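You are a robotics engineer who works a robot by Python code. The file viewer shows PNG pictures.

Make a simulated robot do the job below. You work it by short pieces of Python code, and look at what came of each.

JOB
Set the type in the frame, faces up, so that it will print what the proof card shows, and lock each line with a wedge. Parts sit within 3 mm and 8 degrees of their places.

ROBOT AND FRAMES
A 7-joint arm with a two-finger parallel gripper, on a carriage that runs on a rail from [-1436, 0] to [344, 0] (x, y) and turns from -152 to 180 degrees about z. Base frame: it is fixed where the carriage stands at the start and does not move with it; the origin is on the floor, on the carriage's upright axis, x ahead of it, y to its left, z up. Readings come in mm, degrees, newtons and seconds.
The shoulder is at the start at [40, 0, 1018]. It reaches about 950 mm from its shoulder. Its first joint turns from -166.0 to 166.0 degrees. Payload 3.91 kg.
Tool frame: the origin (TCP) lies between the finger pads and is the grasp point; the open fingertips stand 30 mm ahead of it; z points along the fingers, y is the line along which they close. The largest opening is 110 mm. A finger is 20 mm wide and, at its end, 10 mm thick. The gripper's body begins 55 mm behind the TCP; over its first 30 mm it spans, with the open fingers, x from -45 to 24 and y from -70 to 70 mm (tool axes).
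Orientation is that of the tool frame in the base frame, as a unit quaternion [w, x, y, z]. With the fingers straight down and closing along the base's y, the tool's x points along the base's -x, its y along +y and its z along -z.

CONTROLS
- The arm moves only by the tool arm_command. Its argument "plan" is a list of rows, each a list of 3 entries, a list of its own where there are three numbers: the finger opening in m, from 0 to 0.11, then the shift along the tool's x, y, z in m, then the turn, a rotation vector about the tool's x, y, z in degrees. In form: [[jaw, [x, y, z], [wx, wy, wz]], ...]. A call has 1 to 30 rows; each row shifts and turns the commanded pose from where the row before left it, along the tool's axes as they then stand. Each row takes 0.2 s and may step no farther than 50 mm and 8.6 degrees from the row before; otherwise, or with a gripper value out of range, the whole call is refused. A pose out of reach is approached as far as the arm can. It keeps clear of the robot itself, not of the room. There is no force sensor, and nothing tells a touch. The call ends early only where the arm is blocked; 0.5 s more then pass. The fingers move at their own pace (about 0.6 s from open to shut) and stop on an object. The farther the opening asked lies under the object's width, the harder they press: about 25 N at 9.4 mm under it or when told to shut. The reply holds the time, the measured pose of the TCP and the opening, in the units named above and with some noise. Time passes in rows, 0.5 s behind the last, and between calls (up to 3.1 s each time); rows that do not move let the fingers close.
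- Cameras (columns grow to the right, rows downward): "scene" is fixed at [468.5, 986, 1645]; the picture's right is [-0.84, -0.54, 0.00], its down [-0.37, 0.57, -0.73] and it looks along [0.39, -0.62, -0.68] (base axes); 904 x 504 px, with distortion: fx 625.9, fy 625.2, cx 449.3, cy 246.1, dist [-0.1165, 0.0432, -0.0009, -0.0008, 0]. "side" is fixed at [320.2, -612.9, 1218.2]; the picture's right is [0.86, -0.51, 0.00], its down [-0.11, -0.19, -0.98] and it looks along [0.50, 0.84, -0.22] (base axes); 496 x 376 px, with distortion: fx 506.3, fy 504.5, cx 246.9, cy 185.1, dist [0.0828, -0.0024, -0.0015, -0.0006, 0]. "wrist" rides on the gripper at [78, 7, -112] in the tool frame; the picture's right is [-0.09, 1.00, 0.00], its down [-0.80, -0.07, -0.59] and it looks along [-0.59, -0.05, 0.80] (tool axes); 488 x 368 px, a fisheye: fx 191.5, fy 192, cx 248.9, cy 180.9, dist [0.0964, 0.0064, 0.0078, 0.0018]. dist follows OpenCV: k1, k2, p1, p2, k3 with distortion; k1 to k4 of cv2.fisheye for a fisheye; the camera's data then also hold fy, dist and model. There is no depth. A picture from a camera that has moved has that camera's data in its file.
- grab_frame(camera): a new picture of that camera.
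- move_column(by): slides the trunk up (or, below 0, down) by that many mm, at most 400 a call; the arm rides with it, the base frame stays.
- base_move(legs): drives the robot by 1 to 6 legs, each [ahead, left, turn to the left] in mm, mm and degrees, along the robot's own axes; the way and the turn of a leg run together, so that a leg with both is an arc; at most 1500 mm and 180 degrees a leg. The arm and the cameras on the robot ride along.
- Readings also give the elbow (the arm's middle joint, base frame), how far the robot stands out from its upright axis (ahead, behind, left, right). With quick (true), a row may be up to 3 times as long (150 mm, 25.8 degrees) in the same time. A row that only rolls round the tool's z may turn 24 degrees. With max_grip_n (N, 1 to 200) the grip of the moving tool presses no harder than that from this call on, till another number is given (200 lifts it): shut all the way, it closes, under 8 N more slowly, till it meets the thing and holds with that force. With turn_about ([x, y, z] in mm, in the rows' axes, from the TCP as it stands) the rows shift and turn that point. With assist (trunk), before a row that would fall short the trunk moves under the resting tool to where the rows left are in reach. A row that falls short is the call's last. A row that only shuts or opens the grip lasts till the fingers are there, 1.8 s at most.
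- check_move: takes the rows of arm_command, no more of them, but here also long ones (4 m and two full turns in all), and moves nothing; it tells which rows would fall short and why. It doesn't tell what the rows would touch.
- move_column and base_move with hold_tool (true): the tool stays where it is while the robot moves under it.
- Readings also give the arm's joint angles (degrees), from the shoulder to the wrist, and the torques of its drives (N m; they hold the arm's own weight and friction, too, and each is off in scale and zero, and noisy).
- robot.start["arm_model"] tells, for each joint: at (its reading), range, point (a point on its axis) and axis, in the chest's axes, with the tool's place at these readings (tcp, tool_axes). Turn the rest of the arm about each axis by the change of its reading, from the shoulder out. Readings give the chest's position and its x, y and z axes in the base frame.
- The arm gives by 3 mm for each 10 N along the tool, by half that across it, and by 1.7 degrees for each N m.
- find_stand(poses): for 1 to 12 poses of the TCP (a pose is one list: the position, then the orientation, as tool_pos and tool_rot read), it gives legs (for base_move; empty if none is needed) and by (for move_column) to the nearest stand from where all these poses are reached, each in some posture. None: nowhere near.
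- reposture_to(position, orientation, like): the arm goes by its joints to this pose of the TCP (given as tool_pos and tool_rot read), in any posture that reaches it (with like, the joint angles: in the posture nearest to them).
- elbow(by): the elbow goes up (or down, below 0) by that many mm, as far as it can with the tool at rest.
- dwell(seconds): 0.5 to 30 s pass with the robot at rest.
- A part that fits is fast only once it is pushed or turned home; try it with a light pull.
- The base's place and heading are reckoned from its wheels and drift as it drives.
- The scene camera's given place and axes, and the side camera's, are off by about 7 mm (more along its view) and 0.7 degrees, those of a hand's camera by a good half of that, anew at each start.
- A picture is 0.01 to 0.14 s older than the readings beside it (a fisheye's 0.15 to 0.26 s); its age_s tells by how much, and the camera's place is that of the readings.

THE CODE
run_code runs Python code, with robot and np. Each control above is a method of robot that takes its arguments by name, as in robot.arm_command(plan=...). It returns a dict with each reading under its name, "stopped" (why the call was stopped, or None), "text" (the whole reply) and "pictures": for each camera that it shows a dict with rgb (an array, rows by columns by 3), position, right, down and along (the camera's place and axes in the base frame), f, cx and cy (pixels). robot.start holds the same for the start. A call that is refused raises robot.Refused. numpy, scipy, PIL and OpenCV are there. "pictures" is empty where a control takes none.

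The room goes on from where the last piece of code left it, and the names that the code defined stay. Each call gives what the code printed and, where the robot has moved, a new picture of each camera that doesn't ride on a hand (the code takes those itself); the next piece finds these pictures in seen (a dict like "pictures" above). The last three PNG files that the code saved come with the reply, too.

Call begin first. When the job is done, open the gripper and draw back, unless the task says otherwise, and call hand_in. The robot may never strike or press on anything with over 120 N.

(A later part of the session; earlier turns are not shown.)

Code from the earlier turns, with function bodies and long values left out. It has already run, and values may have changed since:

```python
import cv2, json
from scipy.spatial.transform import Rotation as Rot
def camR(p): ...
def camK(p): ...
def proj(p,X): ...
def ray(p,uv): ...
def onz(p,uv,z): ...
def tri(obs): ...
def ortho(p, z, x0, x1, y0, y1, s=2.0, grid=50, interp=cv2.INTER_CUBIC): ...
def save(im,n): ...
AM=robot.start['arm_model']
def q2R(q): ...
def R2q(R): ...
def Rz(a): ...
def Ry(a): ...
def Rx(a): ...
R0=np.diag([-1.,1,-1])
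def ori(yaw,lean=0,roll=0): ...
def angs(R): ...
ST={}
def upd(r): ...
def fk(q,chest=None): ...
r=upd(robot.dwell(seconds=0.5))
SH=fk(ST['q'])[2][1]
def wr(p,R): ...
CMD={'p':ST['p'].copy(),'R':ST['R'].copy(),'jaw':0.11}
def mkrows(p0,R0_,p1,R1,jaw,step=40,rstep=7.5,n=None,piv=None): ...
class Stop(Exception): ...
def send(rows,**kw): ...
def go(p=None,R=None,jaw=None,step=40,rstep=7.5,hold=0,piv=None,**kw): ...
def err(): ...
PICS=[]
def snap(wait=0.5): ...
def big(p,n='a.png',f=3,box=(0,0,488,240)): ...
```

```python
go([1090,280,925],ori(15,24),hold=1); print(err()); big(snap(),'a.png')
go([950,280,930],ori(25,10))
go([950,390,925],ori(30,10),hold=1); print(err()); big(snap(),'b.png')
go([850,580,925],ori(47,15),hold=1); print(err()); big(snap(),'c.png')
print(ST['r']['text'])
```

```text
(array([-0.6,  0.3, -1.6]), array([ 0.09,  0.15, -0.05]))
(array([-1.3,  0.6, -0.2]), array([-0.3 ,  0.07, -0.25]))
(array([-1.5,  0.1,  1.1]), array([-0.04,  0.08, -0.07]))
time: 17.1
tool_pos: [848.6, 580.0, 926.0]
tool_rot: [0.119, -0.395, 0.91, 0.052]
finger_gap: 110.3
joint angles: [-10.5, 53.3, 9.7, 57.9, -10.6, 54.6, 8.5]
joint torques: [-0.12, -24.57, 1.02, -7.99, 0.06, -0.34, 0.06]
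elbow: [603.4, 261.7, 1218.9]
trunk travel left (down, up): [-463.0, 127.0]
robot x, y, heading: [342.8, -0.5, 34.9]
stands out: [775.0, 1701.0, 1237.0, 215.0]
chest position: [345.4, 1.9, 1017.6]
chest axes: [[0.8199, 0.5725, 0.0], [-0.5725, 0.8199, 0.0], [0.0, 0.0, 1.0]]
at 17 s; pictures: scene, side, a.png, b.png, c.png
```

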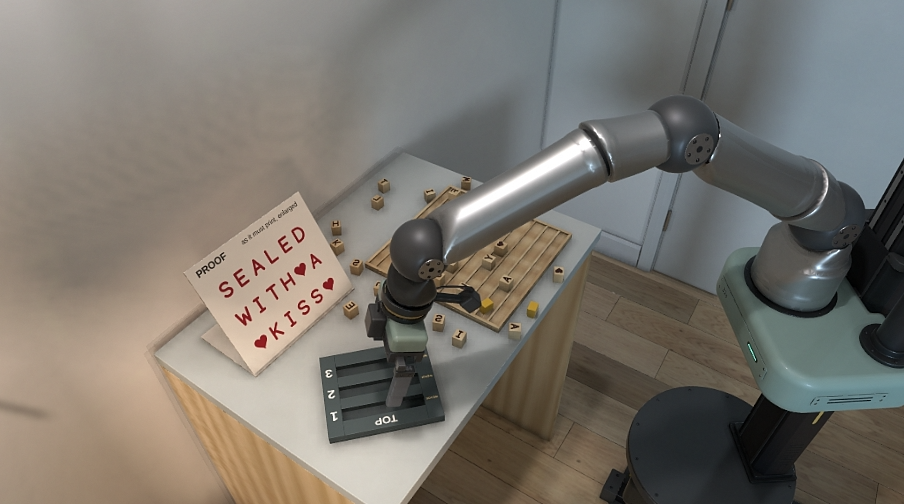

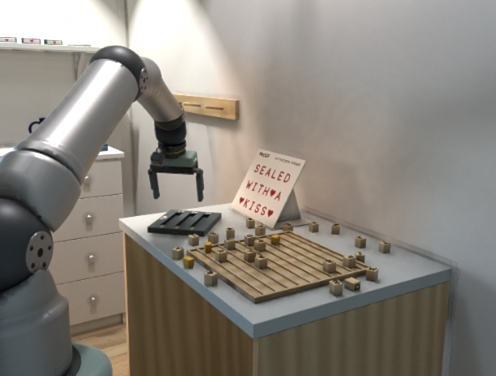

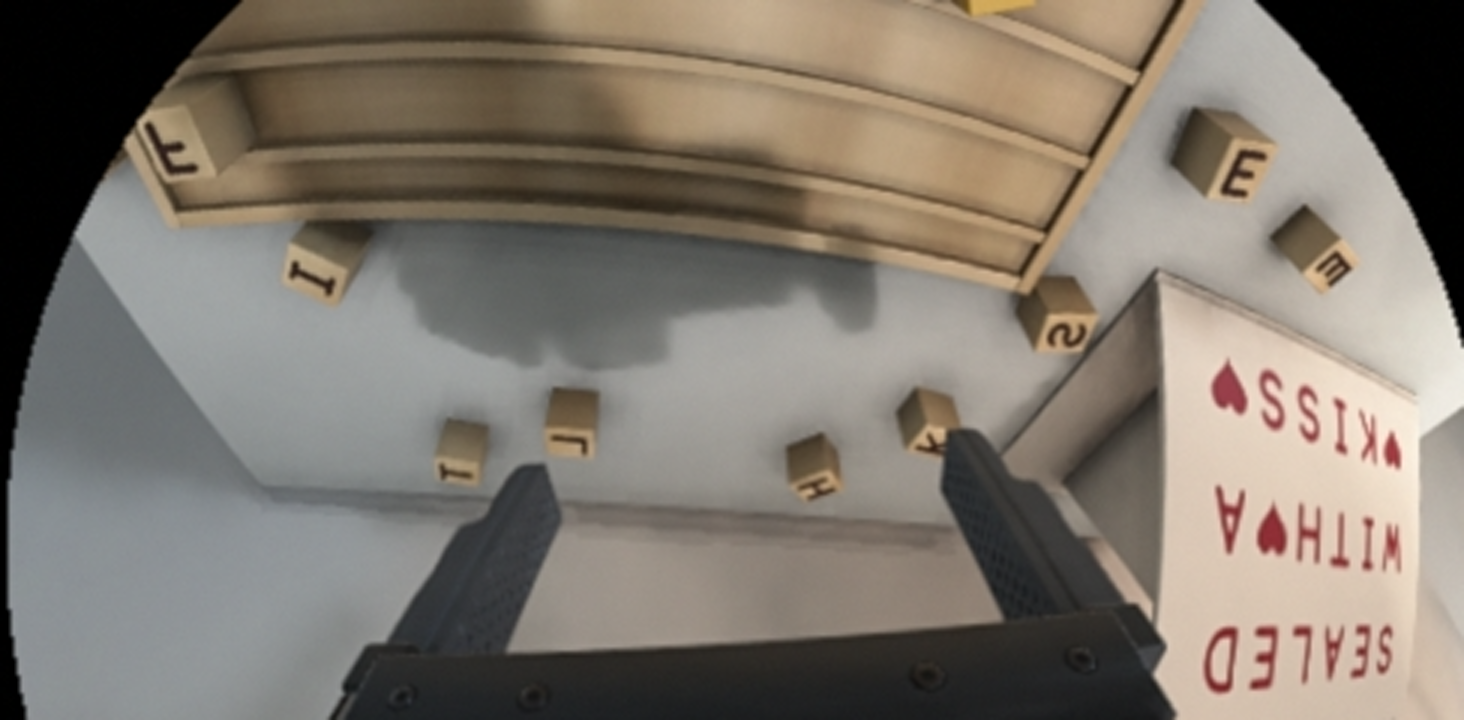

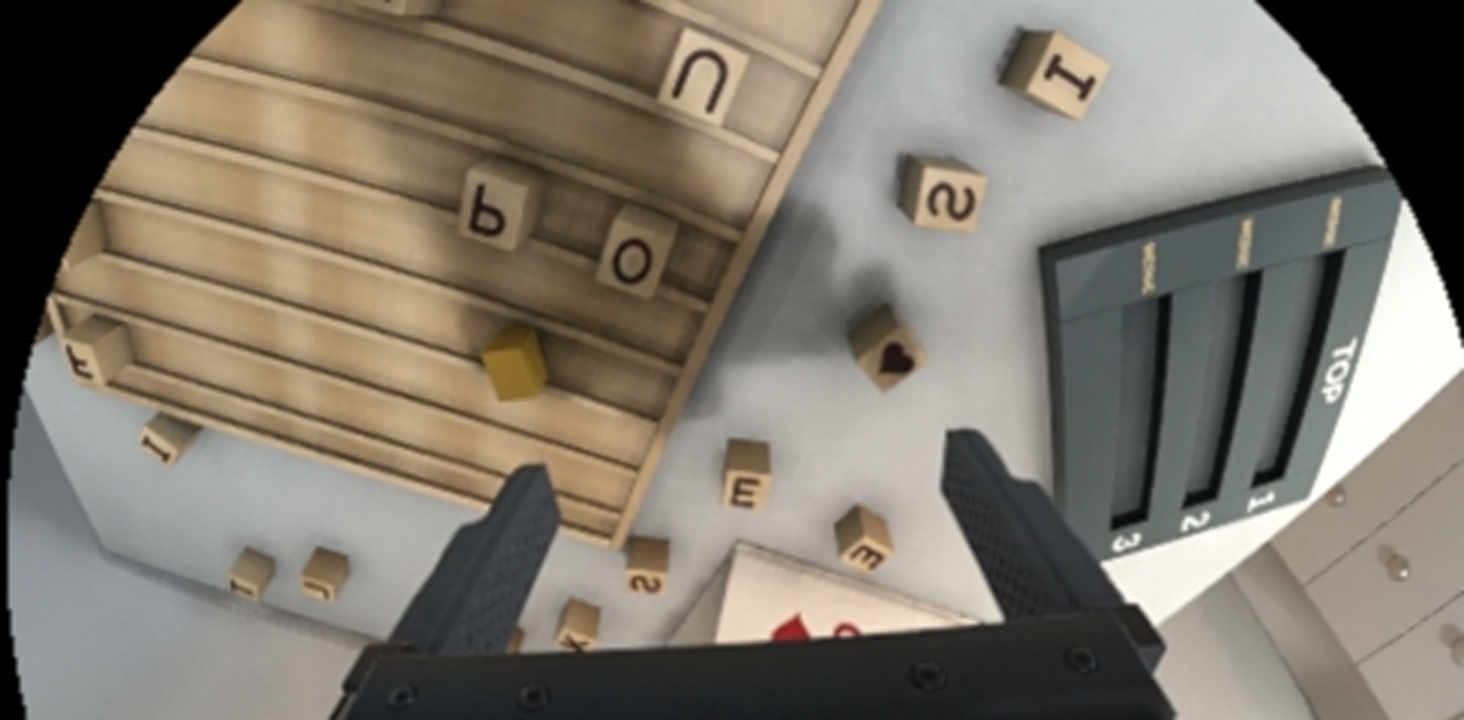

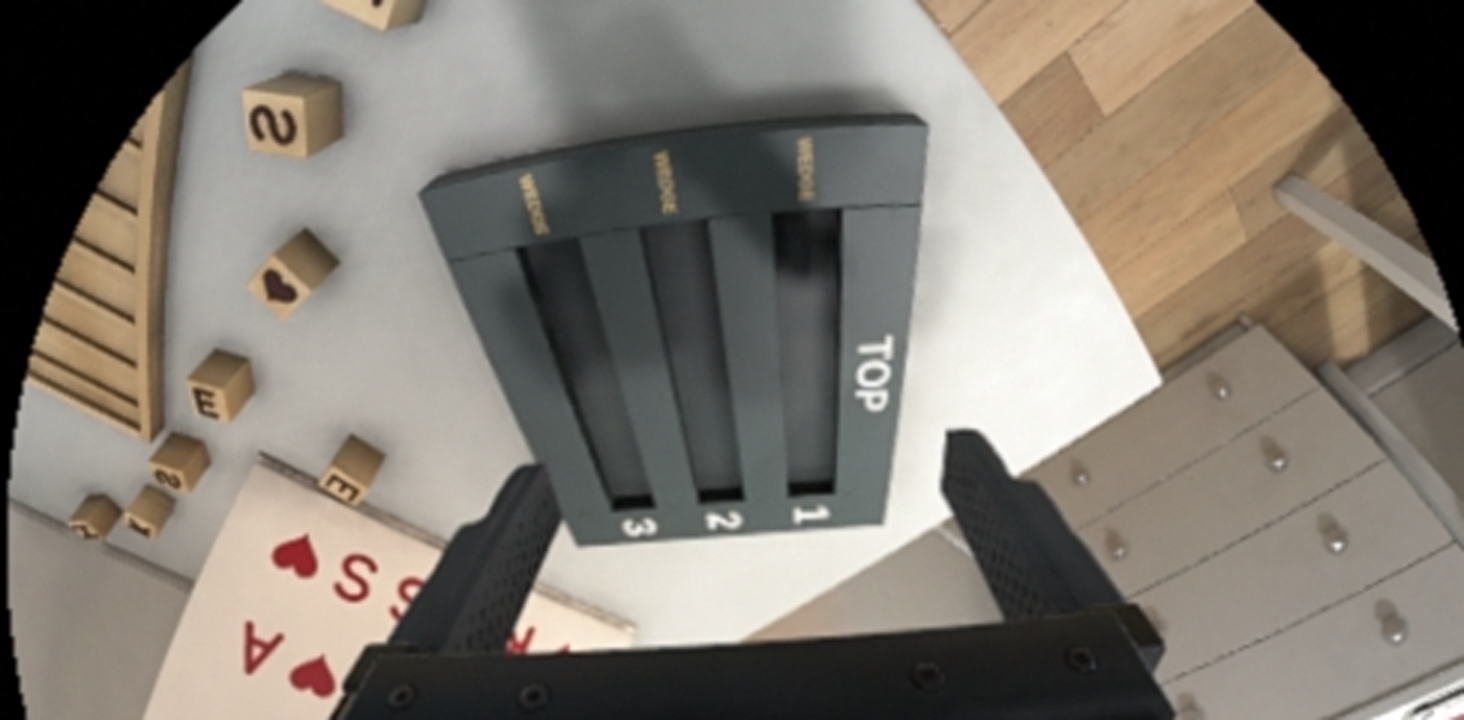

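```python
def oriw(yaw,lean,ldir):  # vertical tool with given yaw, then leaned toward azimuth ldir
    return Rz(ldir)@Ry(-lean)@Rz(-ldir)@ori(yaw,0)
n0=len(PICS)
views=[([850,590,895],ori(47,18)),([880,620,895],ori(47,22)),([820,550,900],ori(47,3)),([850,570,905],oriw(0,10,47)),([850,560,905],oriw(-43,10,47)),([840,580,905],oriw(90,10,47)),([840,580,905],oriw(137,10,47)),([820,560,905],oriw(180,6,47)),([820,560,960],oriw(120,6,47)),([830,570,980],ori(47,8))]
for p_,R_ in views:
    go(p_,R_,hold=1); snap(); print(err(),ST['r']['chest position'],ST['q'])
def sheet(ims,cols):
    h=max(i.shape[0] for i in ims); w=max(i.shape[1] for i in ims); rows=(len(ims)+cols-1)//cols
    o=np.zeros((rows*h,cols*w,3),np.uint8)
    for k,i in enumerate(ims): o[(k//cols)*h:(k//cols)*h+i.shape[0],(k%cols)*w:(k%cols)*w+i.shape[1]]=i
    return o
save(sheet([p['rgb'][:240] for p in PICS[n0:]],3),'a.png')
save(sheet([ortho(p,832,720,990,450,720,1.6,grid=50) for p in PICS[n0-1:]],4),'b.png')
```

```text
(array([-1.9,  1.3,  0.1]), array([ 0.1 , -0.02, -0.09])) [345.4, 1.9, 1017.6] [-11.4  54.7   8.9  60.7 -11.3  47.2   9.9]
(array([-1.7, -1.4,  0.5]), array([ 0.03,  0.27, -0.15])) [345.4, 1.9, 1017.6] [-11.9  60.8   8.8  49.1 -11.5  48.9   8.7]
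(array([-2.1, -0.5,  3.1]), array([-0.04, -0.02, -0.08])) [345.4, 1.9, 1017.6] [-10.6  54.2   9.7  58.9  -9.   64.6   7.9]
(array([-0.4, -0.2,  0.2]), array([-0.08, -0.06, -0.12])) [345.4, 1.9, 1017.6] [-14.6  56.1  -0.1  54.6  -0.5  59.4  49.7]
(array([0.1, 1.2, 1.1]), array([-0.13, -0.32, -0.16])) [345.4, 1.9, 1017.6] [-18.2  54.9  -8.9  57.5   7.9  58.   88.2]
(array([-1.5, -1.1, -0.7]), array([-0.01, -0.15, -0.09])) [345.1, 0.4, 1016.0] [ -7.7  57.2  18.1  54.3 -18.4  60.7 -30.9]
(array([-0.7, -0.8, -1.2]), array([ 0.17, -0.19, -0.13])) [345.1, 0.4, 1016.0] [ -4.1  58.2  26.3  54.5 -26.1  61.8 -74.4]
(array([-1.4, -0.6, -1. ]), array([-0.02, -0.02, -0.35])) [345.1, 0.4, 1016.0] [   0.    57.3   33.9   59.6  -31.9   65.2 -113.5]
(array([-0.9,  0.5, -0.7]), array([-0.05,  0.14, -0.11])) [345.1, 0.4, 1016.0] [ -5.1  52.3  23.5  55.7 -20.3  69.4 -59.7]
(array([-0.5,  0.9, -1.4]), array([-0.45, -0.07, -0.01])) [346.6, -0.2, 1018.0] [-10.9  52.3  11.5  50.4 -10.7  70.3   8.2]
at 41 s; pictures: scene, side, a.png, b.png
```

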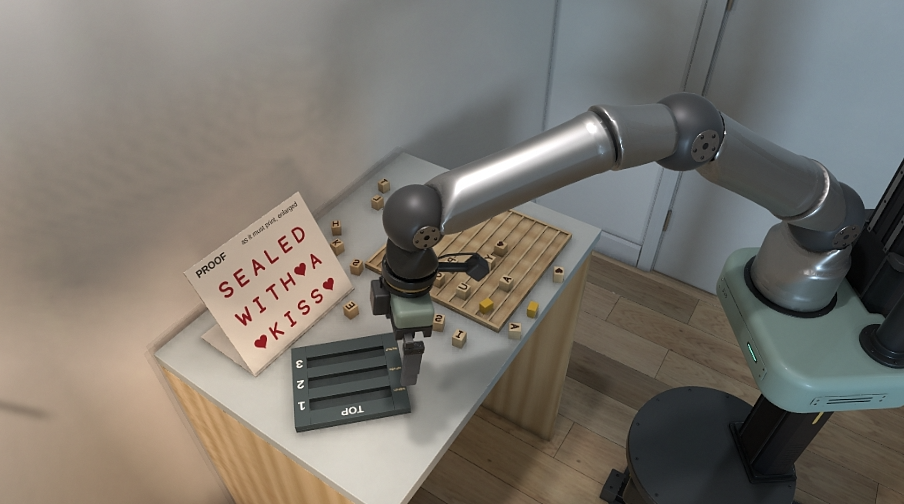

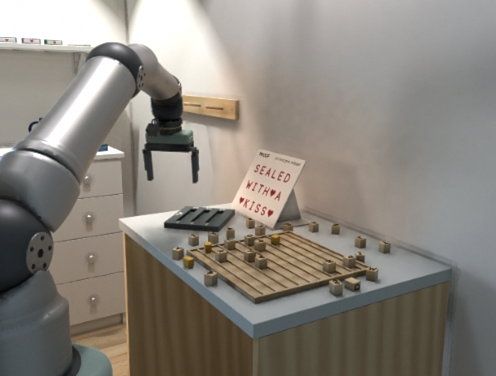

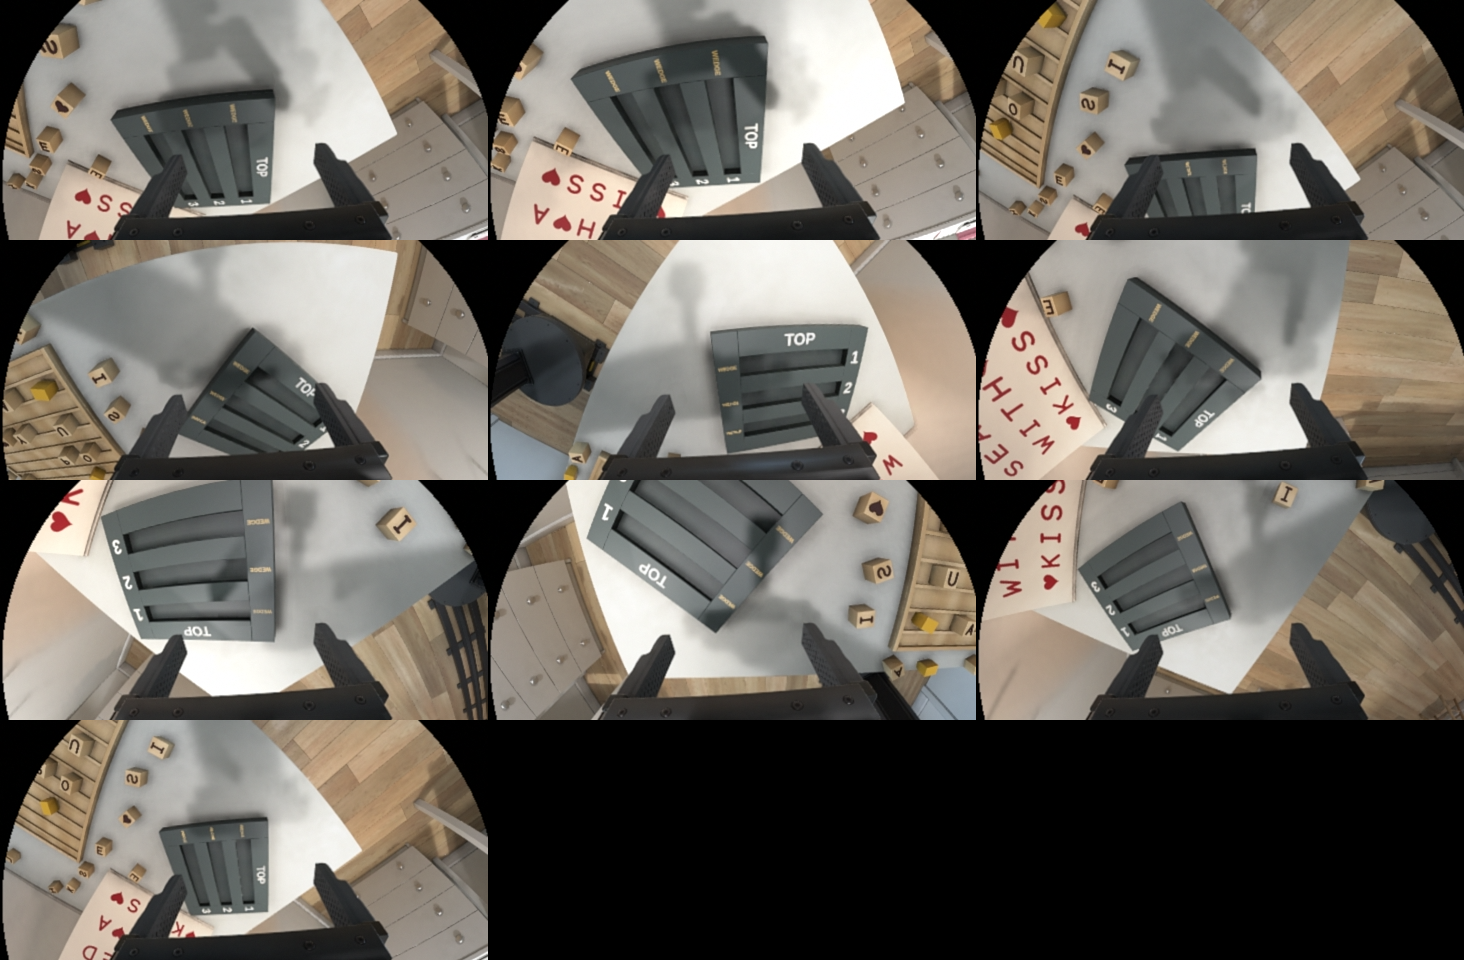

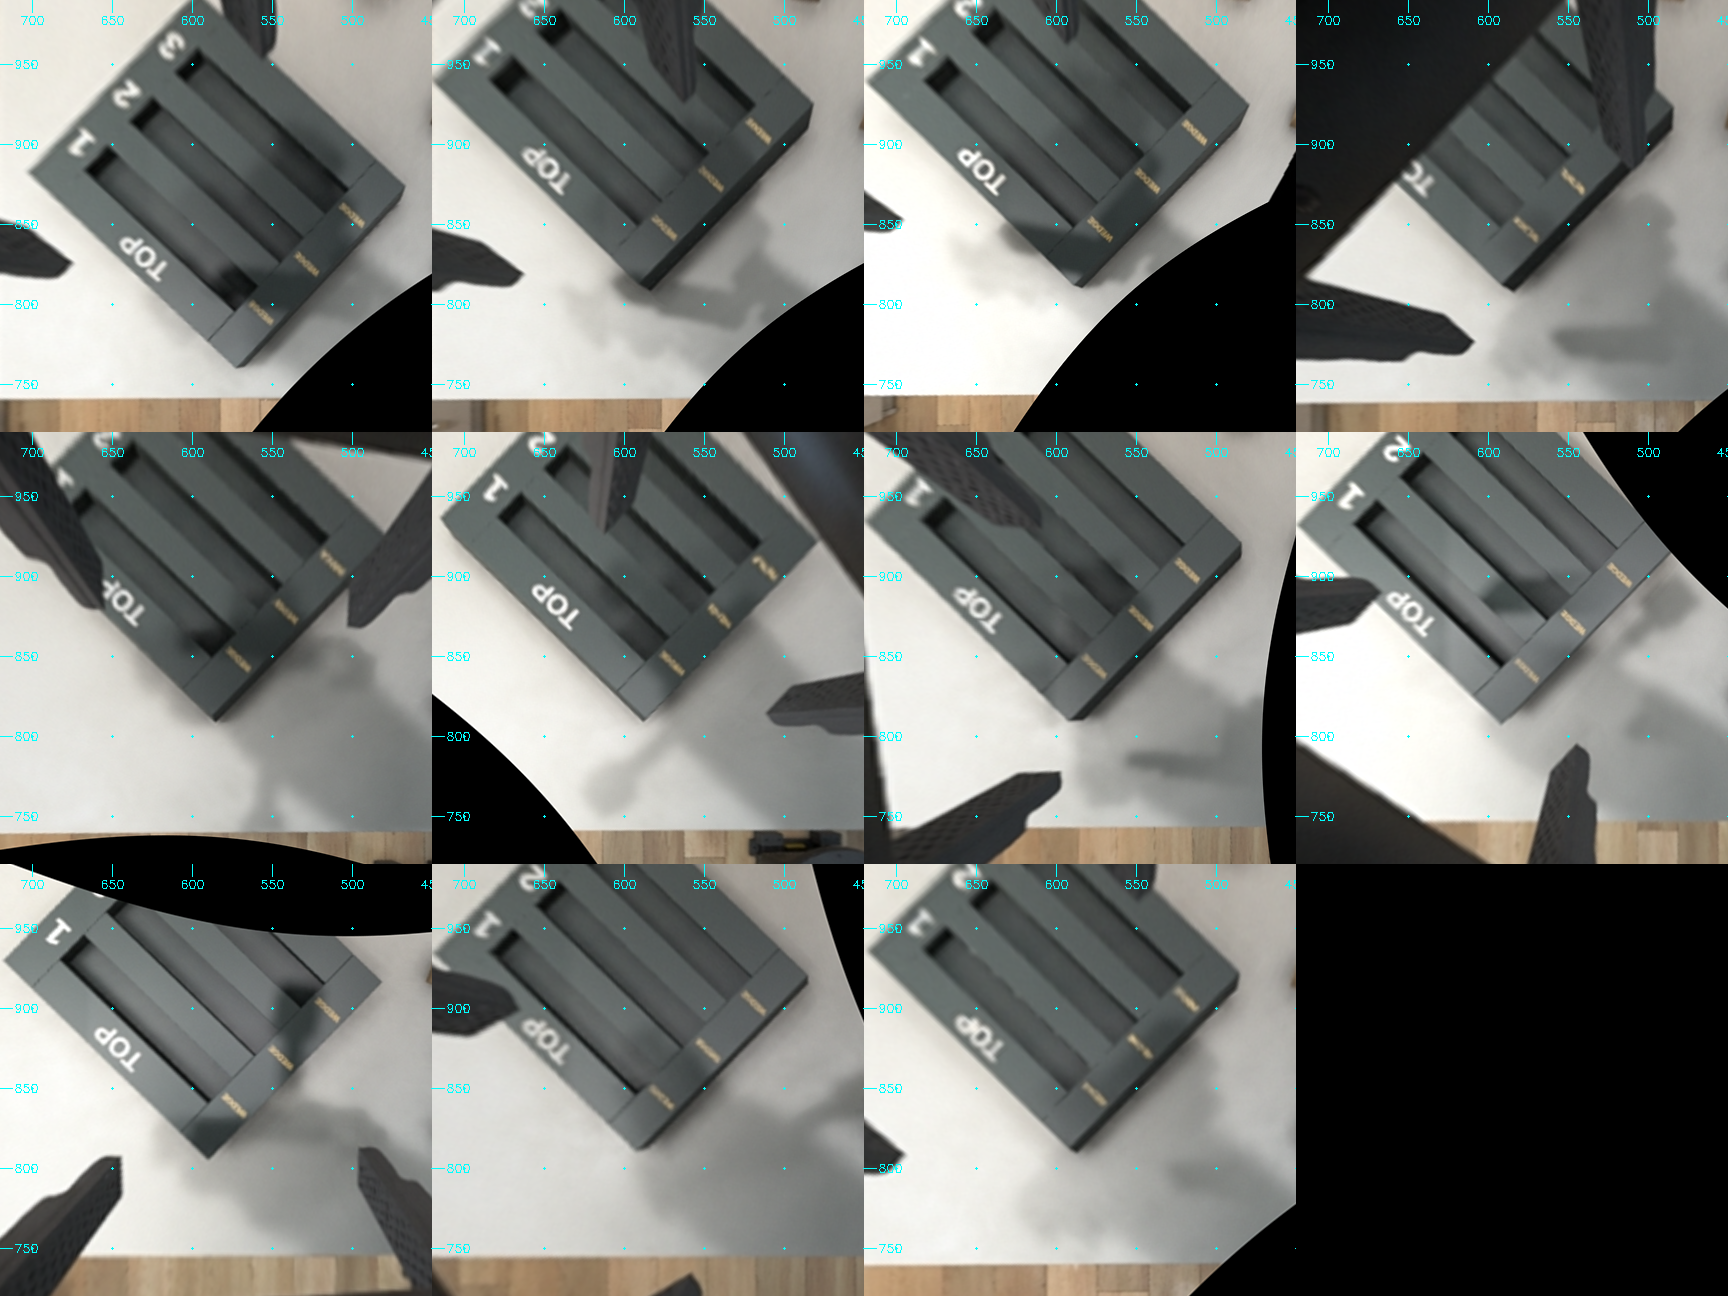

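```python
def orthoF(p,c,yaw,z,hu,hv,s=4.0,grid=10):
    # local map: up = direction yaw (u), left = yaw+90 (v)
    H=int(2*hu*s); W=int(2*hv*s)
    us=hu-np.arange(H)/s; vs=hv-np.arange(W)/s
    e=Rz(yaw)
    X=np.array([c[0],c[1],z])+us[:,None,None]*e[:,0]+vs[None,:,None]*e[:,1]
    uv=proj(p,X).astype(np.float32)
    im=np.ascontiguousarray(cv2.remap(p['rgb'],uv[...,0],uv[...,1],cv2.INTER_CUBIC))
    if grid:
        for u in np.arange(-(hu//grid)*grid,hu,grid):
            r=int(round((hu-u)*s)); cv2.line(im,(0,r),(6,r),(0,255,255),1); cv2.putText(im,str(int(u)),(7,r+4),0,0.35,(0,255,255),1)
        for v in np.arange(-(hv//grid)*grid,hv,grid):
            cc=int(round((hv-v)*s)); cv2.line(im,(cc,0),(cc,6),(0,255,255),1); cv2.putText(im,str(int(v)),(cc-8,17),0,0.35,(0,255,255),1)
        for u in np.arange(-(hu//grid)*grid,hu,grid):
            for v in np.arange(-(hv//grid)*grid,hv,grid):
                im[min(H-1,int(round((hu-u)*s))),min(W-1,int(round((hv-v)*s)))]=(0,255,255)
    return im
def gam(im,g=0.6): return (255*(im/255.)**g).astype(np.uint8)
save(sheet([gam(orthoF(PICS[i],(931,598),46,832,105,95,4)) for i in (7,12)],2),'a.png')
save(sheet([gam(orthoF(PICS[i],(931,598),46,832,105,95,4)) for i in (10,14)],2),'b.png')
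```

```text
at 41 s; pictures: a.png, b.png
```

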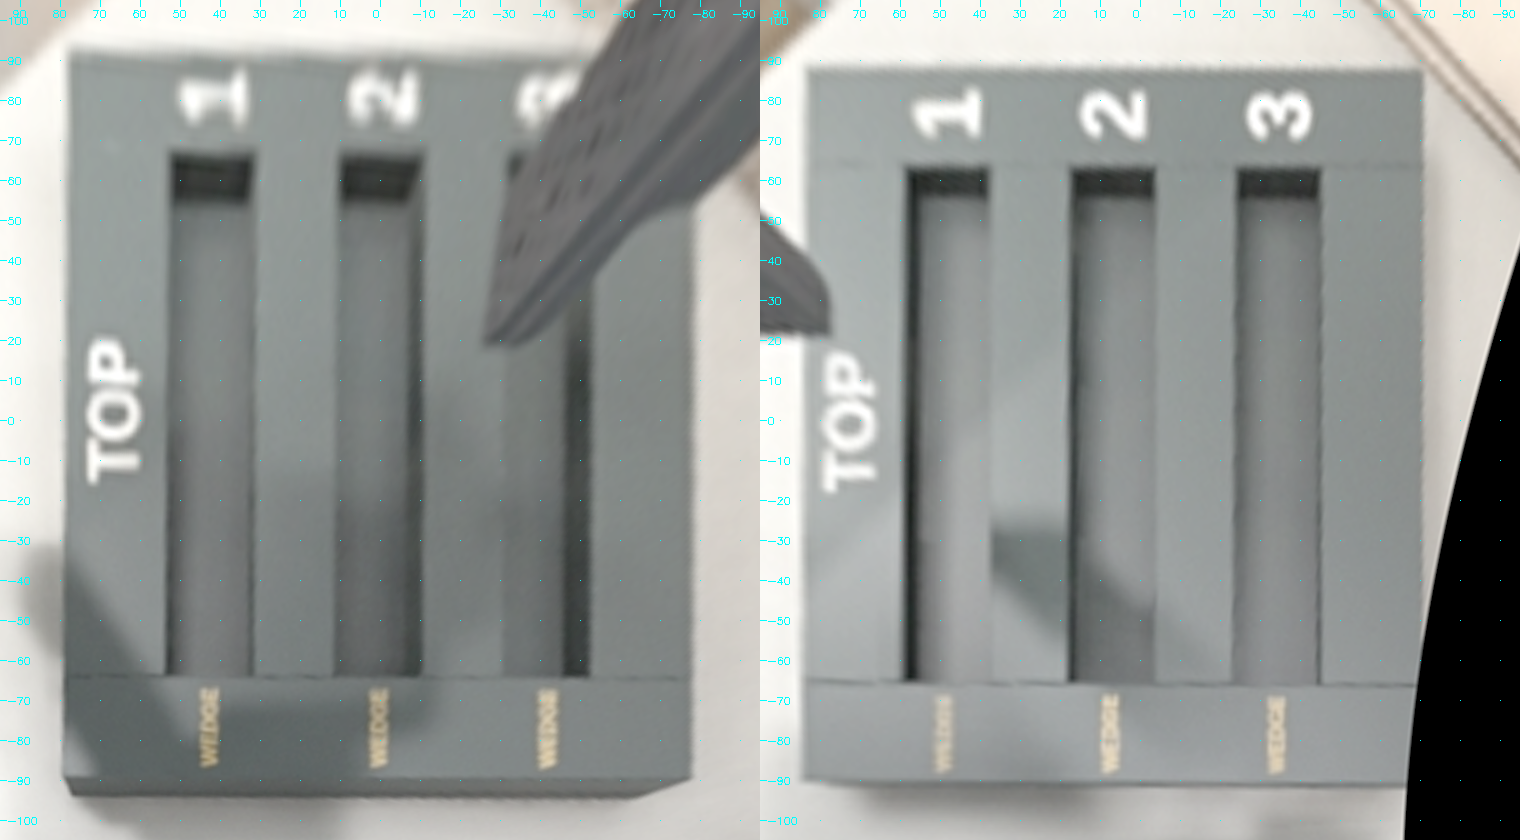

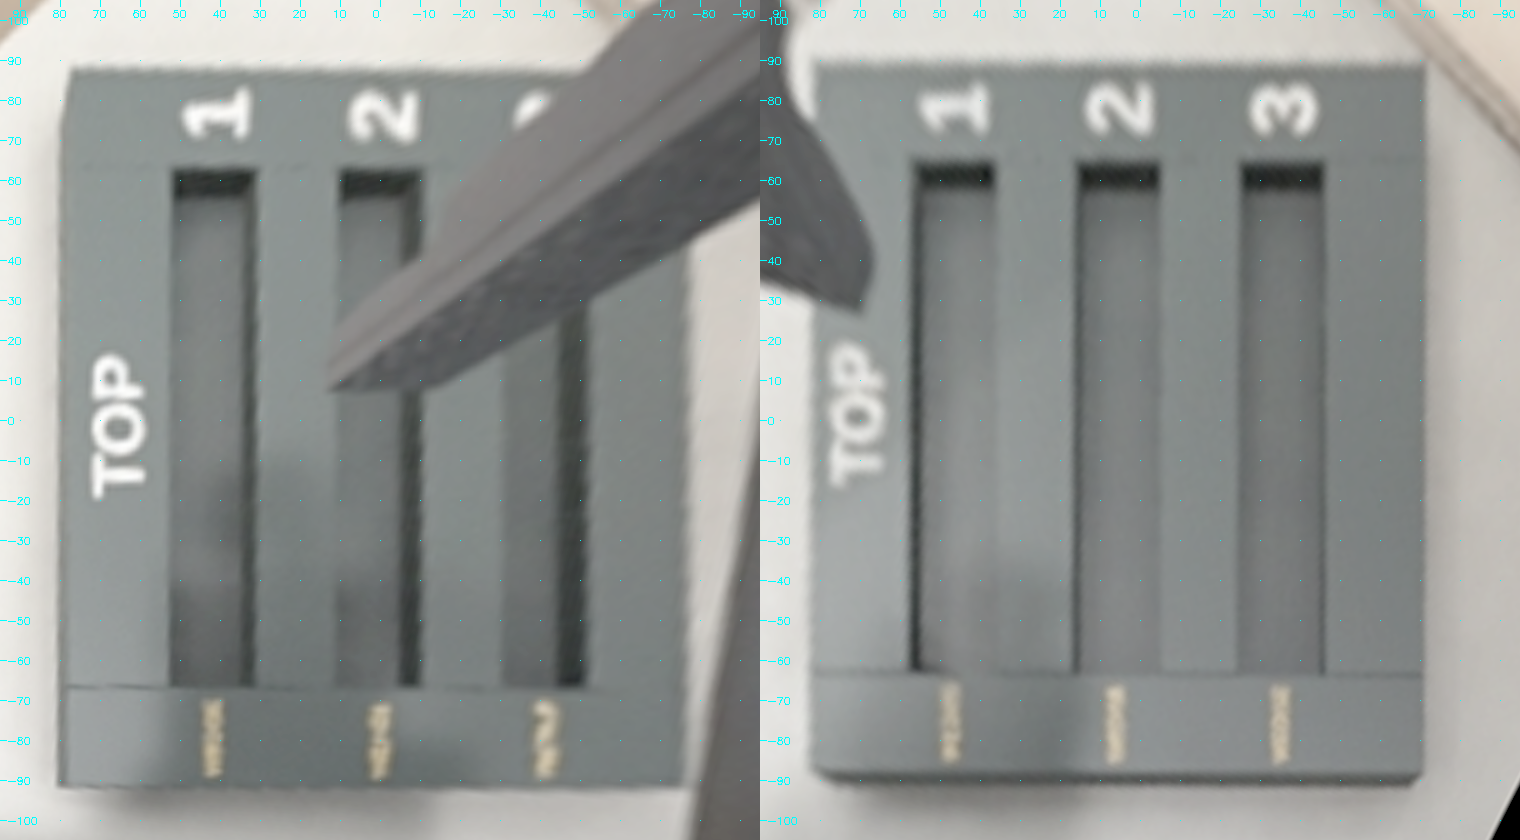

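```python
from scipy.optimize import least_squares
from scipy import ndimage as ndi
# nominal mount from the data
def nominal(p): return p['tR'].T@(p['position']-p['tp']), camR(p)@p['tR']
ns=[nominal(p) for p in PICS]
print(np.mean([n[0] for n in ns],0),np.std([n[0] for n in ns],0))
CT=np.mean([n[0] for n in ns],0); CRm=Rot.from_matrix([n[1] for n in ns]).mean().as_matrix()
print(np.round(CRm,4),np.std([np.degrees(Rot.from_matrix(n[1]@CRm.T).as_rotvec()) for n in ns],0))
MASK=np.ones((368,488),np.uint8)
poly=np.array([(0,1104),(0,720),(320,720),(335,675),(360,640),(385,638),(448,518),(480,510),(515,458),(552,456),(570,515),(515,645),(997,614),(935,490),(938,422),(982,420),(1022,470),(1046,476),(1120,596),(1152,600),(1175,650),(1190,720),(1464,720),(1464,1104)])/3
cv2.fillPoly(MASK,[np.round(poly).astype(np.int32)],0)
yy,xx=np.mgrid[:368,:488]; CIRC=(np.hypot(xx-248.9,yy-180.9)<241); MASK[~CIRC]=0
HE=np.zeros(6)
def cal(p,he=None,dp=None):
    he=HE if he is None else he
    q=dict(p); Rc=camR(p)
    pos=p['position']+Rc.T@he[:3]; Rc=Rot.from_rotvec(np.radians(he[3:6])).as_matrix()@Rc
    if dp is not None:
        pos=pos+dp[:3]; Rc=Rc@Rot.from_rotvec(np.radians(dp[3:6])).as_matrix().T
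    q['position']=pos; q['right'],q['down'],q['along']=Rc
    return q
def patch(p,c,yaw,hu,hv,s=3.0,mask=None):
    mask=MASK if mask is None else mask
    H=int(2*hu*s)+1; W=int(2*hv*s)+1
    us=hu-np.arange(H)/s; vs=hv-np.arange(W)/s; e=Rz(yaw)
    X=np.array(c)+us[:,None,None]*e[:,0]+vs[None,:,None]*e[:,1]
    uv=proj(p,X).astype(np.float32)
    g=p['rgb'].astype(np.float32).mean(2)
    return cv2.remap(g,uv[...,0],uv[...,1],cv2.INTER_CUBIC), cv2.remap(mask,uv[...,0],uv[...,1],cv2.INTER_NEAREST)
def peak(m):
    i,j=np.unravel_index(np.argmax(m),m.shape)
    if not(0<i<m.shape[0]-1 and 0<j<m.shape[1]-1): return None
    di=0.5*(m[i-1,j]-m[i+1,j])/(m[i-1,j]-2*m[i,j]+m[i+1,j]); dj=0.5*(m[i,j-1]-m[i,j+1])/(m[i,j-1]-2*m[i,j]+m[i,j+1])
    return i+di,j+dj,m[i,j]
def F2W(u,v,z,c=(931,598),yaw=46): return np.array([c[0],c[1],0])+Rz(yaw)@np.array([u,v,z])
# features: name: (point, ref pic, half sizes, views)
FE={'TOP':[F2W(-0.5,66,832),10,(21,9)],'1':[F2W(76.5,48,832),12,(9,11)],'2':[F2W(76.5,6.5,832),12,(9,11)],'3':[F2W(76.5,-35,832),12,(9,11)],
    'W1':[F2W(-77,43,832),7,(11,5)],'W2':[F2W(-77,0.5,832),7,(11,5)],'W3':[F2W(-77,-42,832),7,(11,5)]}
for nm,pi,uv in [('I',4,(1070,78)),('S',4,(950,200)),('h',4,(895,358)),('U',4,(702,78)),('O',4,(632,262)),('P',4,(487,210)),('h2',1,(1102,195)),('N',1,(776,447)),('S2',1,(577,320)),('E',3,(1243,172))]:
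    FE[nm]=[onz(PICS[pi],np.array(uv)/3-0.33,842)[0],pi,(8.5,8.5)]
def match(he,sr):
    obs=[]
    for nm,(X,ri,(hu,hv)) in FE.items():
        T,m=patch(cal(PICS[ri],he),X,46,hu,hv)
        for p in PICS:
            if nm in('TOP','1','2','3','W1','W2','W3') and p['id']<6: continue
            q=cal(p,he); d=q['position']-X
            if d[2]/np.linalg.norm(d)<0.6 or np.linalg.norm(d)>300: continue
            I,m=patch(q,X,46,hu+sr,hv+sr)
            r=peak(cv2.matchTemplate(I,T,cv2.TM_CCOEFF_NORMED))
            if r is None or r[2]<0.72: continue
            i,j=int(round(r[0])),int(round(r[1]))
            if m[i:i+T.shape[0],j:j+T.shape[1]].min()==0: continue
            Y=X+Rz(46)@np.array([sr-r[0]/3,sr-r[1]/3,0])
            obs.append((nm,p['id'],proj(q,Y),r[2]))
    return obs
def bundle(obs,he,free=False):
    names=[n for n in FE if sum(o[0]==n for o in obs)>=2]; obs=[o for o in obs if o[0] in names]
    ids=sorted(set(o[1] for o in obs))
    x0=np.r_[he,np.concatenate([FE[n][0] for n in names]),np.zeros(6*len(ids) if free else 0)]
    def res(x):
        dp={i:(x[6+3*len(names)+6*k:][:6] if free else None) for k,i in enumerate(ids)}
        cs={i:cal(PICS[i],x[:6],dp[i]) for i in ids}
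        r=[(proj(cs[i],x[6+3*names.index(n):][:3])-uv)/0.25 for n,i,uv,s in obs]
        pr=[np.tile(1/np.array([.3,.3,.3,.06,.06,.06]),len(ids))*x[6+3*len(names):]] if free else []
        return np.concatenate(r+[x[:3]/4,x[3:6]/0.5]+pr)
    s=least_squares(res,x0,loss='soft_l1',f_scale=2)
    r=res(s.x)[:2*len(obs)].reshape(-1,2)*0.25
    print('n',len(obs),'rms px',np.sqrt((r**2).mean()),'he',s.x[:6], 'sd',np.sqrt(np.diag(np.linalg.inv(s.jac.T@s.jac)))[:6])
    for k,n in enumerate(names): FE[n][0]=s.x[6+3*k:][:3]
    return s.x,r,obs,ids,names
for sr in (9,5,3):
    obs=match(HE,sr); x,r,obs,ids,names=bundle(obs,HE); HE=x[:6].copy()
for n in FE: print(n,FE[n][0],sum(o[0]==n for o in obs))
for i in ids: print(i,sum(o[1]==i for o in obs),np.mean([rr for rr,o in zip(r,obs) if o[1]==i],0),np.std([rr for rr,o in zip(r,obs) if o[1]==i],0))
```

```text
[  78.39    7.17 -111.33] [0.77 0.55 0.72]
[[-0.09  1.    0.  ]
 [-0.8  -0.07 -0.59]
 [-0.59 -0.05  0.8 ]] [0.07 0.06 0.08]
n 62 rms px 0.6285395794552804 he [ 2.14 -1.66  1.63 -0.3   0.49 -0.04] sd [0.27 0.68 0.46 0.1  0.07 0.05]
n 62 rms px 0.635117342751703 he [ 2.22 -1.65  1.62 -0.31  0.52 -0.04] sd [0.28 0.67 0.47 0.1  0.07 0.05]
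n 62 rms px 0.5844605820552322 he [ 2.11 -1.85  1.91 -0.33  0.51 -0.05] sd [0.27 0.68 0.47 0.1  0.07 0.05]
TOP [878.41 641.59 835.2 ] 6
1 [947.37 680.13 835.12] 3
2 [977.76 651.34 834.39] 2
3 [1009.32  628.72  832.  ] 0
W1 [841.94 572.75 835.03] 9
W2 [871.36 545.68 835.38] 9
W3 [899.91 516.74 836.55] 9
I [822.5  433.66 842.26] 7
S [868.54 422.2  842.61] 6
h [922.11 436.81 842.37] 5
U [873.2 344.4 842. ] 0
O [931.03 344.75 842.  ] 0
P [930.85 296.89 842.  ] 0
h2 [872.42 211.19 849.36] 2
N [977.48 123.25 849.64] 2
S2 [937.37  51.32 842.  ] 0
E [999.92 415.5  842.19] 2
0 2 [0.25 0.17] [0.01 0.02]
1 2 [-0.19 -0.11] [0.   0.01]
3 1 [0.01 0.02] [0. 0.]
4 4 [ 0.  -0.3] [0.04 0.25]
5 2 [1.02 0.27] [0.01 0.12]
6 4 [ 0.05 -0.2 ] [0.21 0.17]
7 4 [0.98 0.05] [0.21 0.14]
8 5 [-0.54  0.6 ] [0.12 0.4 ]
9 4 [ 0.84 -0.46] [0.53 0.11]
10 6 [-0.32  0.32] [0.36 0.36]
11 4 [-0.75  0.58] [0.27 0.1 ]
12 6 [ 0.28 -0.05] [0.15 0.23]
13 7 [-0.1  -0.38] [0.22 0.34]
14 4 [1.4  0.55] [0.21 0.24]
15 7 [-0.8  -0.34] [0.26 0.25]
at 41 s; pictures: none, as the robot has not moved
```

```python
CH=np.array([345.4,0,1017.])
for p in PICS:
    a,b,_=fk(p['q'],CH)
    print(p['id'],'cam-tool',p['position']-(p['tp']+p['tR']@CT),np.degrees(Rot.from_matrix(camR(p).T@CRm@p['tR'].T).as_rotvec()),'tool-fk',p['tp']-a,np.degrees(Rot.from_matrix(p['tR']@b.T).as_rotvec()))
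for k in range(6):
    r=robot.dwell(seconds=0.5); p=robot.grab_frame(camera='wrist')['pictures']['wrist']; print(r['tool_pos'],r['tool_rot'],r['chest position'],p['position'],list(p['along']),p['age_s'])
def from_tool(p,src='tool'):
    q=dict(p)
    tp,tR=(p['tp'],p['tR']) if src=='tool' else fk(p['q'],CH)[:2]
    q['position']=tp+tR@CT; q['right'],q['down'],q['along']=CRm@tR.T; return q
P0=list(PICS)
for src in('tool','fk'):
    PICS[:]=[from_tool(p,src) for p in P0]
    _=bundle(obs,HE)
PICS[:]=P0
_=bundle(obs,HE)
```

```text
0 cam-tool [-0.23 -0.09 -0.6 ] [ 0.12 -0.06 -0.03] tool-fk [ 0.08 -0.59  0.48] [-0.01  0.04 -0.02]
1 cam-tool [ 0.71 -0.76 -0.67] [-0.01 -0.04 -0.07] tool-fk [-0.54  0.74  0.84] [0.1  0.07 0.09]
2 cam-tool [-0.23 -0.41 -0.01] [0.04 0.01 0.03] tool-fk [ 0.06 -0.45  0.63] [-0.11 -0.05 -0.03]
3 cam-tool [-0.59  0.54  0.23] [ 0.01 -0.01  0.  ] tool-fk [ 0.11 -1.41 -0.24] [-0.12  0.04 -0.03]
4 cam-tool [0.46 1.32 0.79] [-0.09  0.05  0.14] tool-fk [ 0.02 -0.93 -0.01] [-0.06 -0.01  0.  ]
5 cam-tool [-0.51 -0.69 -0.6 ] [-0.05 -0.02 -0.1 ] tool-fk [0.18 0.41 1.47] [-0.01  0.02  0.15]
6 cam-tool [-0.71 -0.69  0.  ] [ 0.07  0.06 -0.12] tool-fk [0.35 0.69 1.1 ] [-0.06  0.03  0.06]
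7 cam-tool [-1.   -1.11  0.18] [-0.06 -0.11 -0.08] tool-fk [ 1.09 -0.41  0.37] [ 0.08  0.13 -0.05]
8 cam-tool [-0.49  0.45 -1.4 ] [-0.09  0.08 -0.03] tool-fk [-0.24 -0.11  1.83] [ 0.02 -0.01  0.12]
9 cam-tool [-0.31 -0.9   1.32] [-0.07  0.03  0.08] tool-fk [ 1.06 -0.64  1.41] [ 0.04 -0.06 -0.11]
10 cam-tool [-0.52 -0.21 -0.42] [ 0.09  0.1  -0.03] tool-fk [0.26 0.42 2.37] [-0.03 -0.05  0.05]
11 cam-tool [-0.39  0.99 -1.09] [-0.08  0.03  0.1 ] tool-fk [-0.21 -1.23 -1.06] [-0.02 -0.03 -0.09]
12 cam-tool [-0.6   0.77  0.6 ] [-0.02  0.11 -0.02] tool-fk [ 0.26 -0.38 -2.75] [-0.07 -0.16  0.02]
13 cam-tool [-0.13  0.05  0.51] [0.05 0.1  0.15] tool-fk [-0.33 -0.41 -0.57] [ 0.04 -0.07 -0.18]
14 cam-tool [ 0.74  0.02 -0.11] [ 0.04 -0.04  0.03] tool-fk [ 0.48  0.16 -1.65] [-0.13 -0.01 -0.14]
15 cam-tool [0.38 1.63 0.26] [ 0.14  0.02 -0.  ] tool-fk [-0.44  0.32 -0.2 ] [-0.14  0.02 -0.04]
[829.5, 570.9, 978.7] [0.063, -0.398, 0.915, 0.025] [346.6, -0.2, 1018.0] [ 761.1  510.  1078.6] [np.float64(0.5155), np.float64(0.4716), np.float64(-0.7154)] 0.199
[829.5, 570.9, 978.6] [0.063, -0.398, 0.915, 0.025] [346.6, -0.2, 1018.0] [ 761.1  510.  1078.6] [np.float64(0.5154), np.float64(0.4716), np.float64(-0.7154)] 0.209
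[829.5, 570.9, 978.6] [0.063, -0.398, 0.915, 0.025] [346.6, -0.2, 1018.0] [ 761.1  510.  1078.6] [np.float64(0.5155), np.float64(0.4716), np.float64(-0.7154)] 0.186
[829.5, 570.9, 978.6] [0.063, -0.398, 0.915, 0.025] [346.6, -0.2, 1018.0] [ 761.1  510.  1078.6] [np.float64(0.5155), np.float64(0.4716), np.float64(-0.7154)] 0.196
[829.5, 570.9, 978.6] [0.063, -0.398, 0.915, 0.025] [346.6, -0.2, 1018.0] [ 761.1  510.  1078.6] [np.float64(0.5155), np.float64(0.4716), np.float64(-0.7154)] 0.207
[829.5, 570.9, 978.6] [0.063, -0.398, 0.915, 0.025] [346.6, -0.2, 1018.0] [ 761.1  510.  1078.6] [np.float64(0.5155), np.float64(0.4716), np.float64(-0.7154)] 0.184
n 62 rms px 0.44064110113214877 he [ 1.03 -1.42 -0.86  0.1   0.32 -0.26] sd [0.23 0.62 0.48 0.08 0.05 0.05]
n 62 rms px 0.44186145190292625 he [ 1.1  -2.62  1.41  0.12  0.16 -0.04] sd [0.25 0.53 0.39 0.08 0.06 0.05]
n 62 rms px 0.5844606027919065 he [ 2.11 -1.85  1.91 -0.33  0.51 -0.05] sd [0.27 0.68 0.47 0.1  0.07 0.05]
at 44 s; pictures: scene, side
```

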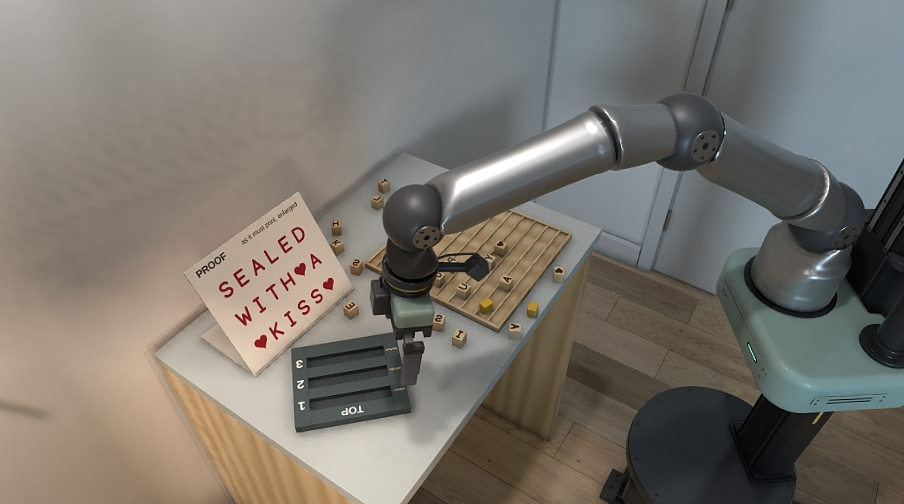

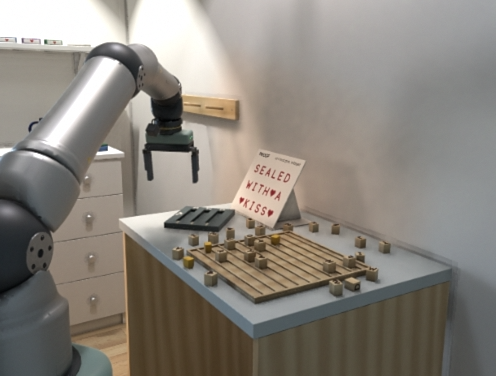

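```python
CT=np.array([78.39,7.17,-111.33])
def fuse(p):
    q=dict(p)
    if 'raw' in p: return q
    q['raw']=(p['position'].copy(),camR(p))
    a,b,_=fk(p['q'],CH)
    Rt=Rot.from_matrix([p['tR'],camR(p).T@CRm,b]).mean(weights=[1,1,1]).as_matrix()
    pos=0.45*(p['tp']+Rt@CT)+0.3*p['position']+0.25*(a+Rt@CT)
    q['fp']=pos-Rt@CT; q['fR']=Rt
    q['position']=pos; q['right'],q['down'],q['along']=CRm@Rt.T
    return q
PICS[:]=[fuse(p) for p in P0]
obs=match(HE,4); x,r,obs,ids,names=bundle(obs,HE); HE=x[:6].copy()
def snap(wait=0.5,n=1):
    if wait: upd(robot.dwell(seconds=wait))
    ps=[robot.grab_frame(camera='wrist')['pictures']['wrist'] for i in range(n)]
    p=dict(ps[-1]); p['rgb']=np.round(np.mean([q['rgb'] for q in ps],0)).astype(np.uint8)
    p['tp']=ST['p'].copy(); p['tR']=ST['R'].copy(); p['gap']=ST['gap']; p['q']=ST['q'].copy(); p['id']=len(PICS)
    p=fuse(p); PICS.append(p); return p
def gray(p): return p['rgb'].astype(np.float32).mean(2)
def findedge(q,G,A,B,side,pol,sr,mask,minc=4):
    # segment A-B in the world; side: world vector to the positive side; pol +1: brighter on the positive side, 0: either
    t=np.linspace(0,1,9)[:,None]; P=A+(B-A)*t; uv=proj(q,P)
    d=uv[-1]-uv[0]; L=np.linalg.norm(d)
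    if L<1.5: return None
    d/=L; n=np.array([-d[1],d[0]])
    if n@(proj(q,P[4]+0.5*side)-uv[4])<0: n=-n
    s=np.arange(-sr-1,sr+1.01,0.25)
    S=(uv[:,None,:]+s[None,:,None]*n).astype(np.float32)
    if cv2.remap(mask,S[...,0],S[...,1],cv2.INTER_NEAREST).min()==0: return None
    pr=cv2.remap(G,S[...,0],S[...,1],cv2.INTER_CUBIC).mean(0)
    g=ndi.gaussian_filter1d(pr,2,order=1,mode='nearest')*4
    g=np.abs(g) if pol==0 else g*pol
    k=4+np.argmax(g[4:-4])
    if g[k]<minc or g[k]<g[k-1] or g[k]<g[k+1]: return None
    o=s[k]+0.25*0.5*(g[k-1]-g[k+1])/(g[k-1]-2*g[k]+g[k+1]-1e-9)
    return uv[4]+o*n,n,g[k]
# frame dims: Lo,Wo,Ls,ws(half),pitch,ztop,depth,ztable
FD=np.array([89,76.,64.5,10.6,41,835.3,10,819]); FP=np.array([*(FE['W2'][0][:2]+76.5*Rz(46)[:2,0]),46.])
def fedges(D,cl,filled=(0,0,0)):
    Lo,Wo,Ls,w,pt,zt,dp,zb=D; E=[]
    def add(A,B,side,pol,n):
        A=np.array(A,float);B=np.array(B,float)
        for i in range(n): E.append((A+(B-A)*(i+.1)/n,A+(B-A)*(i+.9)/n,np.array(side,float),pol))
    for s in(1,-1):
        z=zt if s*cl[0]<89 else zb
        if abs(s*cl[0]-89)>8 or z==zt: add((s*Lo,-Wo+6,z),(s*Lo,Wo-6,z),(s,0,0),1,8)
        if s*cl[0]>110: add((s*Lo,-Wo+6,zt),(s*Lo,Wo-6,zt),(s,0,0),-1,8)
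        z=zt if s*cl[1]<76 else zb
        if abs(s*cl[1]-76)>8 or z==zt: add((-Lo+6,s*Wo,z),(Lo-6,s*Wo,z),(0,s,0),1,9)
        if s*cl[1]>100: add((-Lo+6,s*Wo,zt),(Lo-6,s*Wo,zt),(0,s,0),-1,9)
    for j,k in enumerate((1,0,-1)):
        c=k*pt; c0=k*41
        for s in(1,-1):
            if not filled[j]:
                if (s*64.5-cl[0])*s>45:
                    add((s*Ls,c-6,zt),(s*Ls,c+6,zt),(s,0,0),1,1); add((s*Ls,c-5,zt-dp),(s*Ls,c+5,zt-dp),(s,0,0),-1,1)
                elif (s*64.5-cl[0])*s<0: add((s*Ls,c-6,zt),(s*Ls,c+6,zt),(s,0,0),1,1)
            hi=54-19.2*filled[j]-(25 if filled[j] else 0)
            if hi<-40: continue
            n=max(1,int((hi+58)/18))
            dd=(c0+s*10.6-cl[1])*s
            if dd>45:
                add((-58,c+s*w,zt),(hi,c+s*w,zt),(0,s,0),1,n); add((-54,c+s*w,zt-dp),(hi,c+s*w,zt-dp),(0,s,0),-1,n)
            elif dd<0: add((-58,c+s*w,zt),(hi,c+s*w,zt),(0,s,0),1,n)
    return E
def l2w(P,X): return np.asarray(X)@Rz(P[2]).T+np.array([P[0],P[1],0])
def w2l(P,X): return (np.asarray(X)-np.array([P[0],P[1],0]))@Rz(P[2])
def fobs(q,P,D,sr,mask=None,filled=(0,0,0)):
    mask=MASK if mask is None else mask
    cl=w2l(P,q['position']); G=gray(q); O=[]
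    for k,(A,B,side,pol) in enumerate(fedges(D,cl,filled)):
        r=findedge(q,G,l2w(P,A),l2w(P,B),Rz(P[2])@side,pol,sr,mask,2.5)
        if r: O.append((k,r[0],r[1]))
    return cl,O
def fres(q,P,D,cl,O,filled=(0,0,0)):
    E=fedges(D,cl,filled); M=l2w(P,np.array([(E[k][0]+E[k][1])/2 for k,_,_ in O]))
    return ((proj(q,M)-np.array([o[1] for o in O]))*np.array([o[2] for o in O])).sum(1)
VI=list(range(6,16)); DP={i:np.zeros(6) for i in range(16)}
for sr in(3,2,1.5):
    FO={i:fobs(cal(PICS[i],HE,DP[i]),FP,FD,sr) for i in VI}
    nn=len(names)
    def res(x):
        he=x[:6];P=x[6:9];D=x[9:17];dp=x[17:17+96].reshape(16,6);fx=x[113:].reshape(-1,3)
        cs=[cal(PICS[i],he,dp[i]) for i in range(16)]
        r=[fres(cs[i],P,D,*FO[i])/0.35 for i in VI]
        r+=[(proj(cs[i],fx[names.index(n)])-uv)/0.2 for n,i,uv,s in obs]
        return np.concatenate(r+[he[:3]/3,he[3:]/0.4,(dp/np.array([.4,.4,.4,.05,.05,.05])).ravel()])
    s=least_squares(res,np.r_[HE,FP,FD,np.concatenate([DP[i] for i in range(16)]),np.concatenate([FE[n][0] for n in names])],loss='soft_l1',f_scale=1.5,max_nfev=12)
    x=s.x; HE=x[:6].copy(); FP=x[6:9].copy(); FD=x[9:17].copy(); DP={i:x[17+6*i:23+6*i] for i in range(16)}
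    ne=sum(len(FO[i][1]) for i in VI); sd=np.sqrt(np.diag(np.linalg.inv(s.jac.T@s.jac)))
    print(ne,np.sqrt(np.mean(res(x)[:ne]**2))*.35,HE,FP,FD,'\n sd',sd[:17])
print(np.array([DP[i] for i in VI]))
for k,n in enumerate(names): print(n,x[113+3*k:116+3*k])
```

```text
n 64 rms px 0.3982139117733145 he [ 1.57 -1.65  0.55 -0.05  0.37 -0.1 ] sd [0.21 0.51 0.39 0.07 0.05 0.04]
617 0.7428144214174875 [ 0.79 -1.76  0.94  0.    0.2  -0.22] [924.25 597.41  45.49] [ 86.29  74.89  62.98  10.63  40.02 836.83   9.26 821.61] 
 sd [0.24 0.95 1.08 0.05 0.06 0.06 0.4  0.33 0.09 0.23 0.2  0.19 0.04 0.11 1.54 0.12 1.56]
663 0.2746122584159443 [ 0.7  -1.26  0.12  0.04  0.18 -0.25] [924.07 597.18  45.47] [ 86.22  74.83  62.82  10.61  39.95 837.9    9.16 822.62] 
 sd [0.24 0.94 1.07 0.05 0.06 0.06 0.4  0.33 0.09 0.23 0.2  0.19 0.04 0.11 1.53 0.11 1.56]
666 0.20675245593784455 [ 0.73 -1.37  0.17  0.05  0.18 -0.25] [924.1  597.22  45.47] [ 86.25  74.82  62.67  10.61  39.94 837.83   9.12 822.52] 
 sd [0.24 0.94 1.07 0.05 0.06 0.06 0.4  0.33 0.09 0.23 0.2  0.18 0.04 0.11 1.53 0.11 1.56]
[[-0.15 -0.04  0.37  0.01  0.01  0.01]
 [-0.25  0.08  0.47  0.   -0.01  0.01]
 [ 0.09 -0.14 -0.22 -0.01  0.   -0.01]
 [ 0.49  0.03 -0.11  0.    0.    0.  ]
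 [-0.07 -0.14 -0.25 -0.02  0.02 -0.03]
 [ 0.32  0.41 -0.41  0.01  0.01  0.01]
 [-0.17  0.13  0.06  0.01  0.01  0.03]
 [ 0.68  0.31 -0.13  0.03 -0.04 -0.03]
 [-0.35 -0.49 -0.2  -0.01  0.02  0.01]
 [-0.04 -0.38  0.67 -0.   -0.02 -0.02]]
TOP [877.62 640.42 838.43]
1 [945.42 678.51 838.67]
2 [974.99 649.25 838.81]
W1 [841.35 571.94 838.28]
W2 [870.61 545.44 838.62]
W3 [899.79 516.51 838.5 ]
I [822.32 433.81 843.74]
S [868.57 422.53 843.68]
h [922.58 437.46 843.68]
h2 [872.3  209.97 852.94]
N [976.53 122.7  853.49]
E [999.29 414.86 844.78]
at 44 s; pictures: none, as the robot has not moved
```

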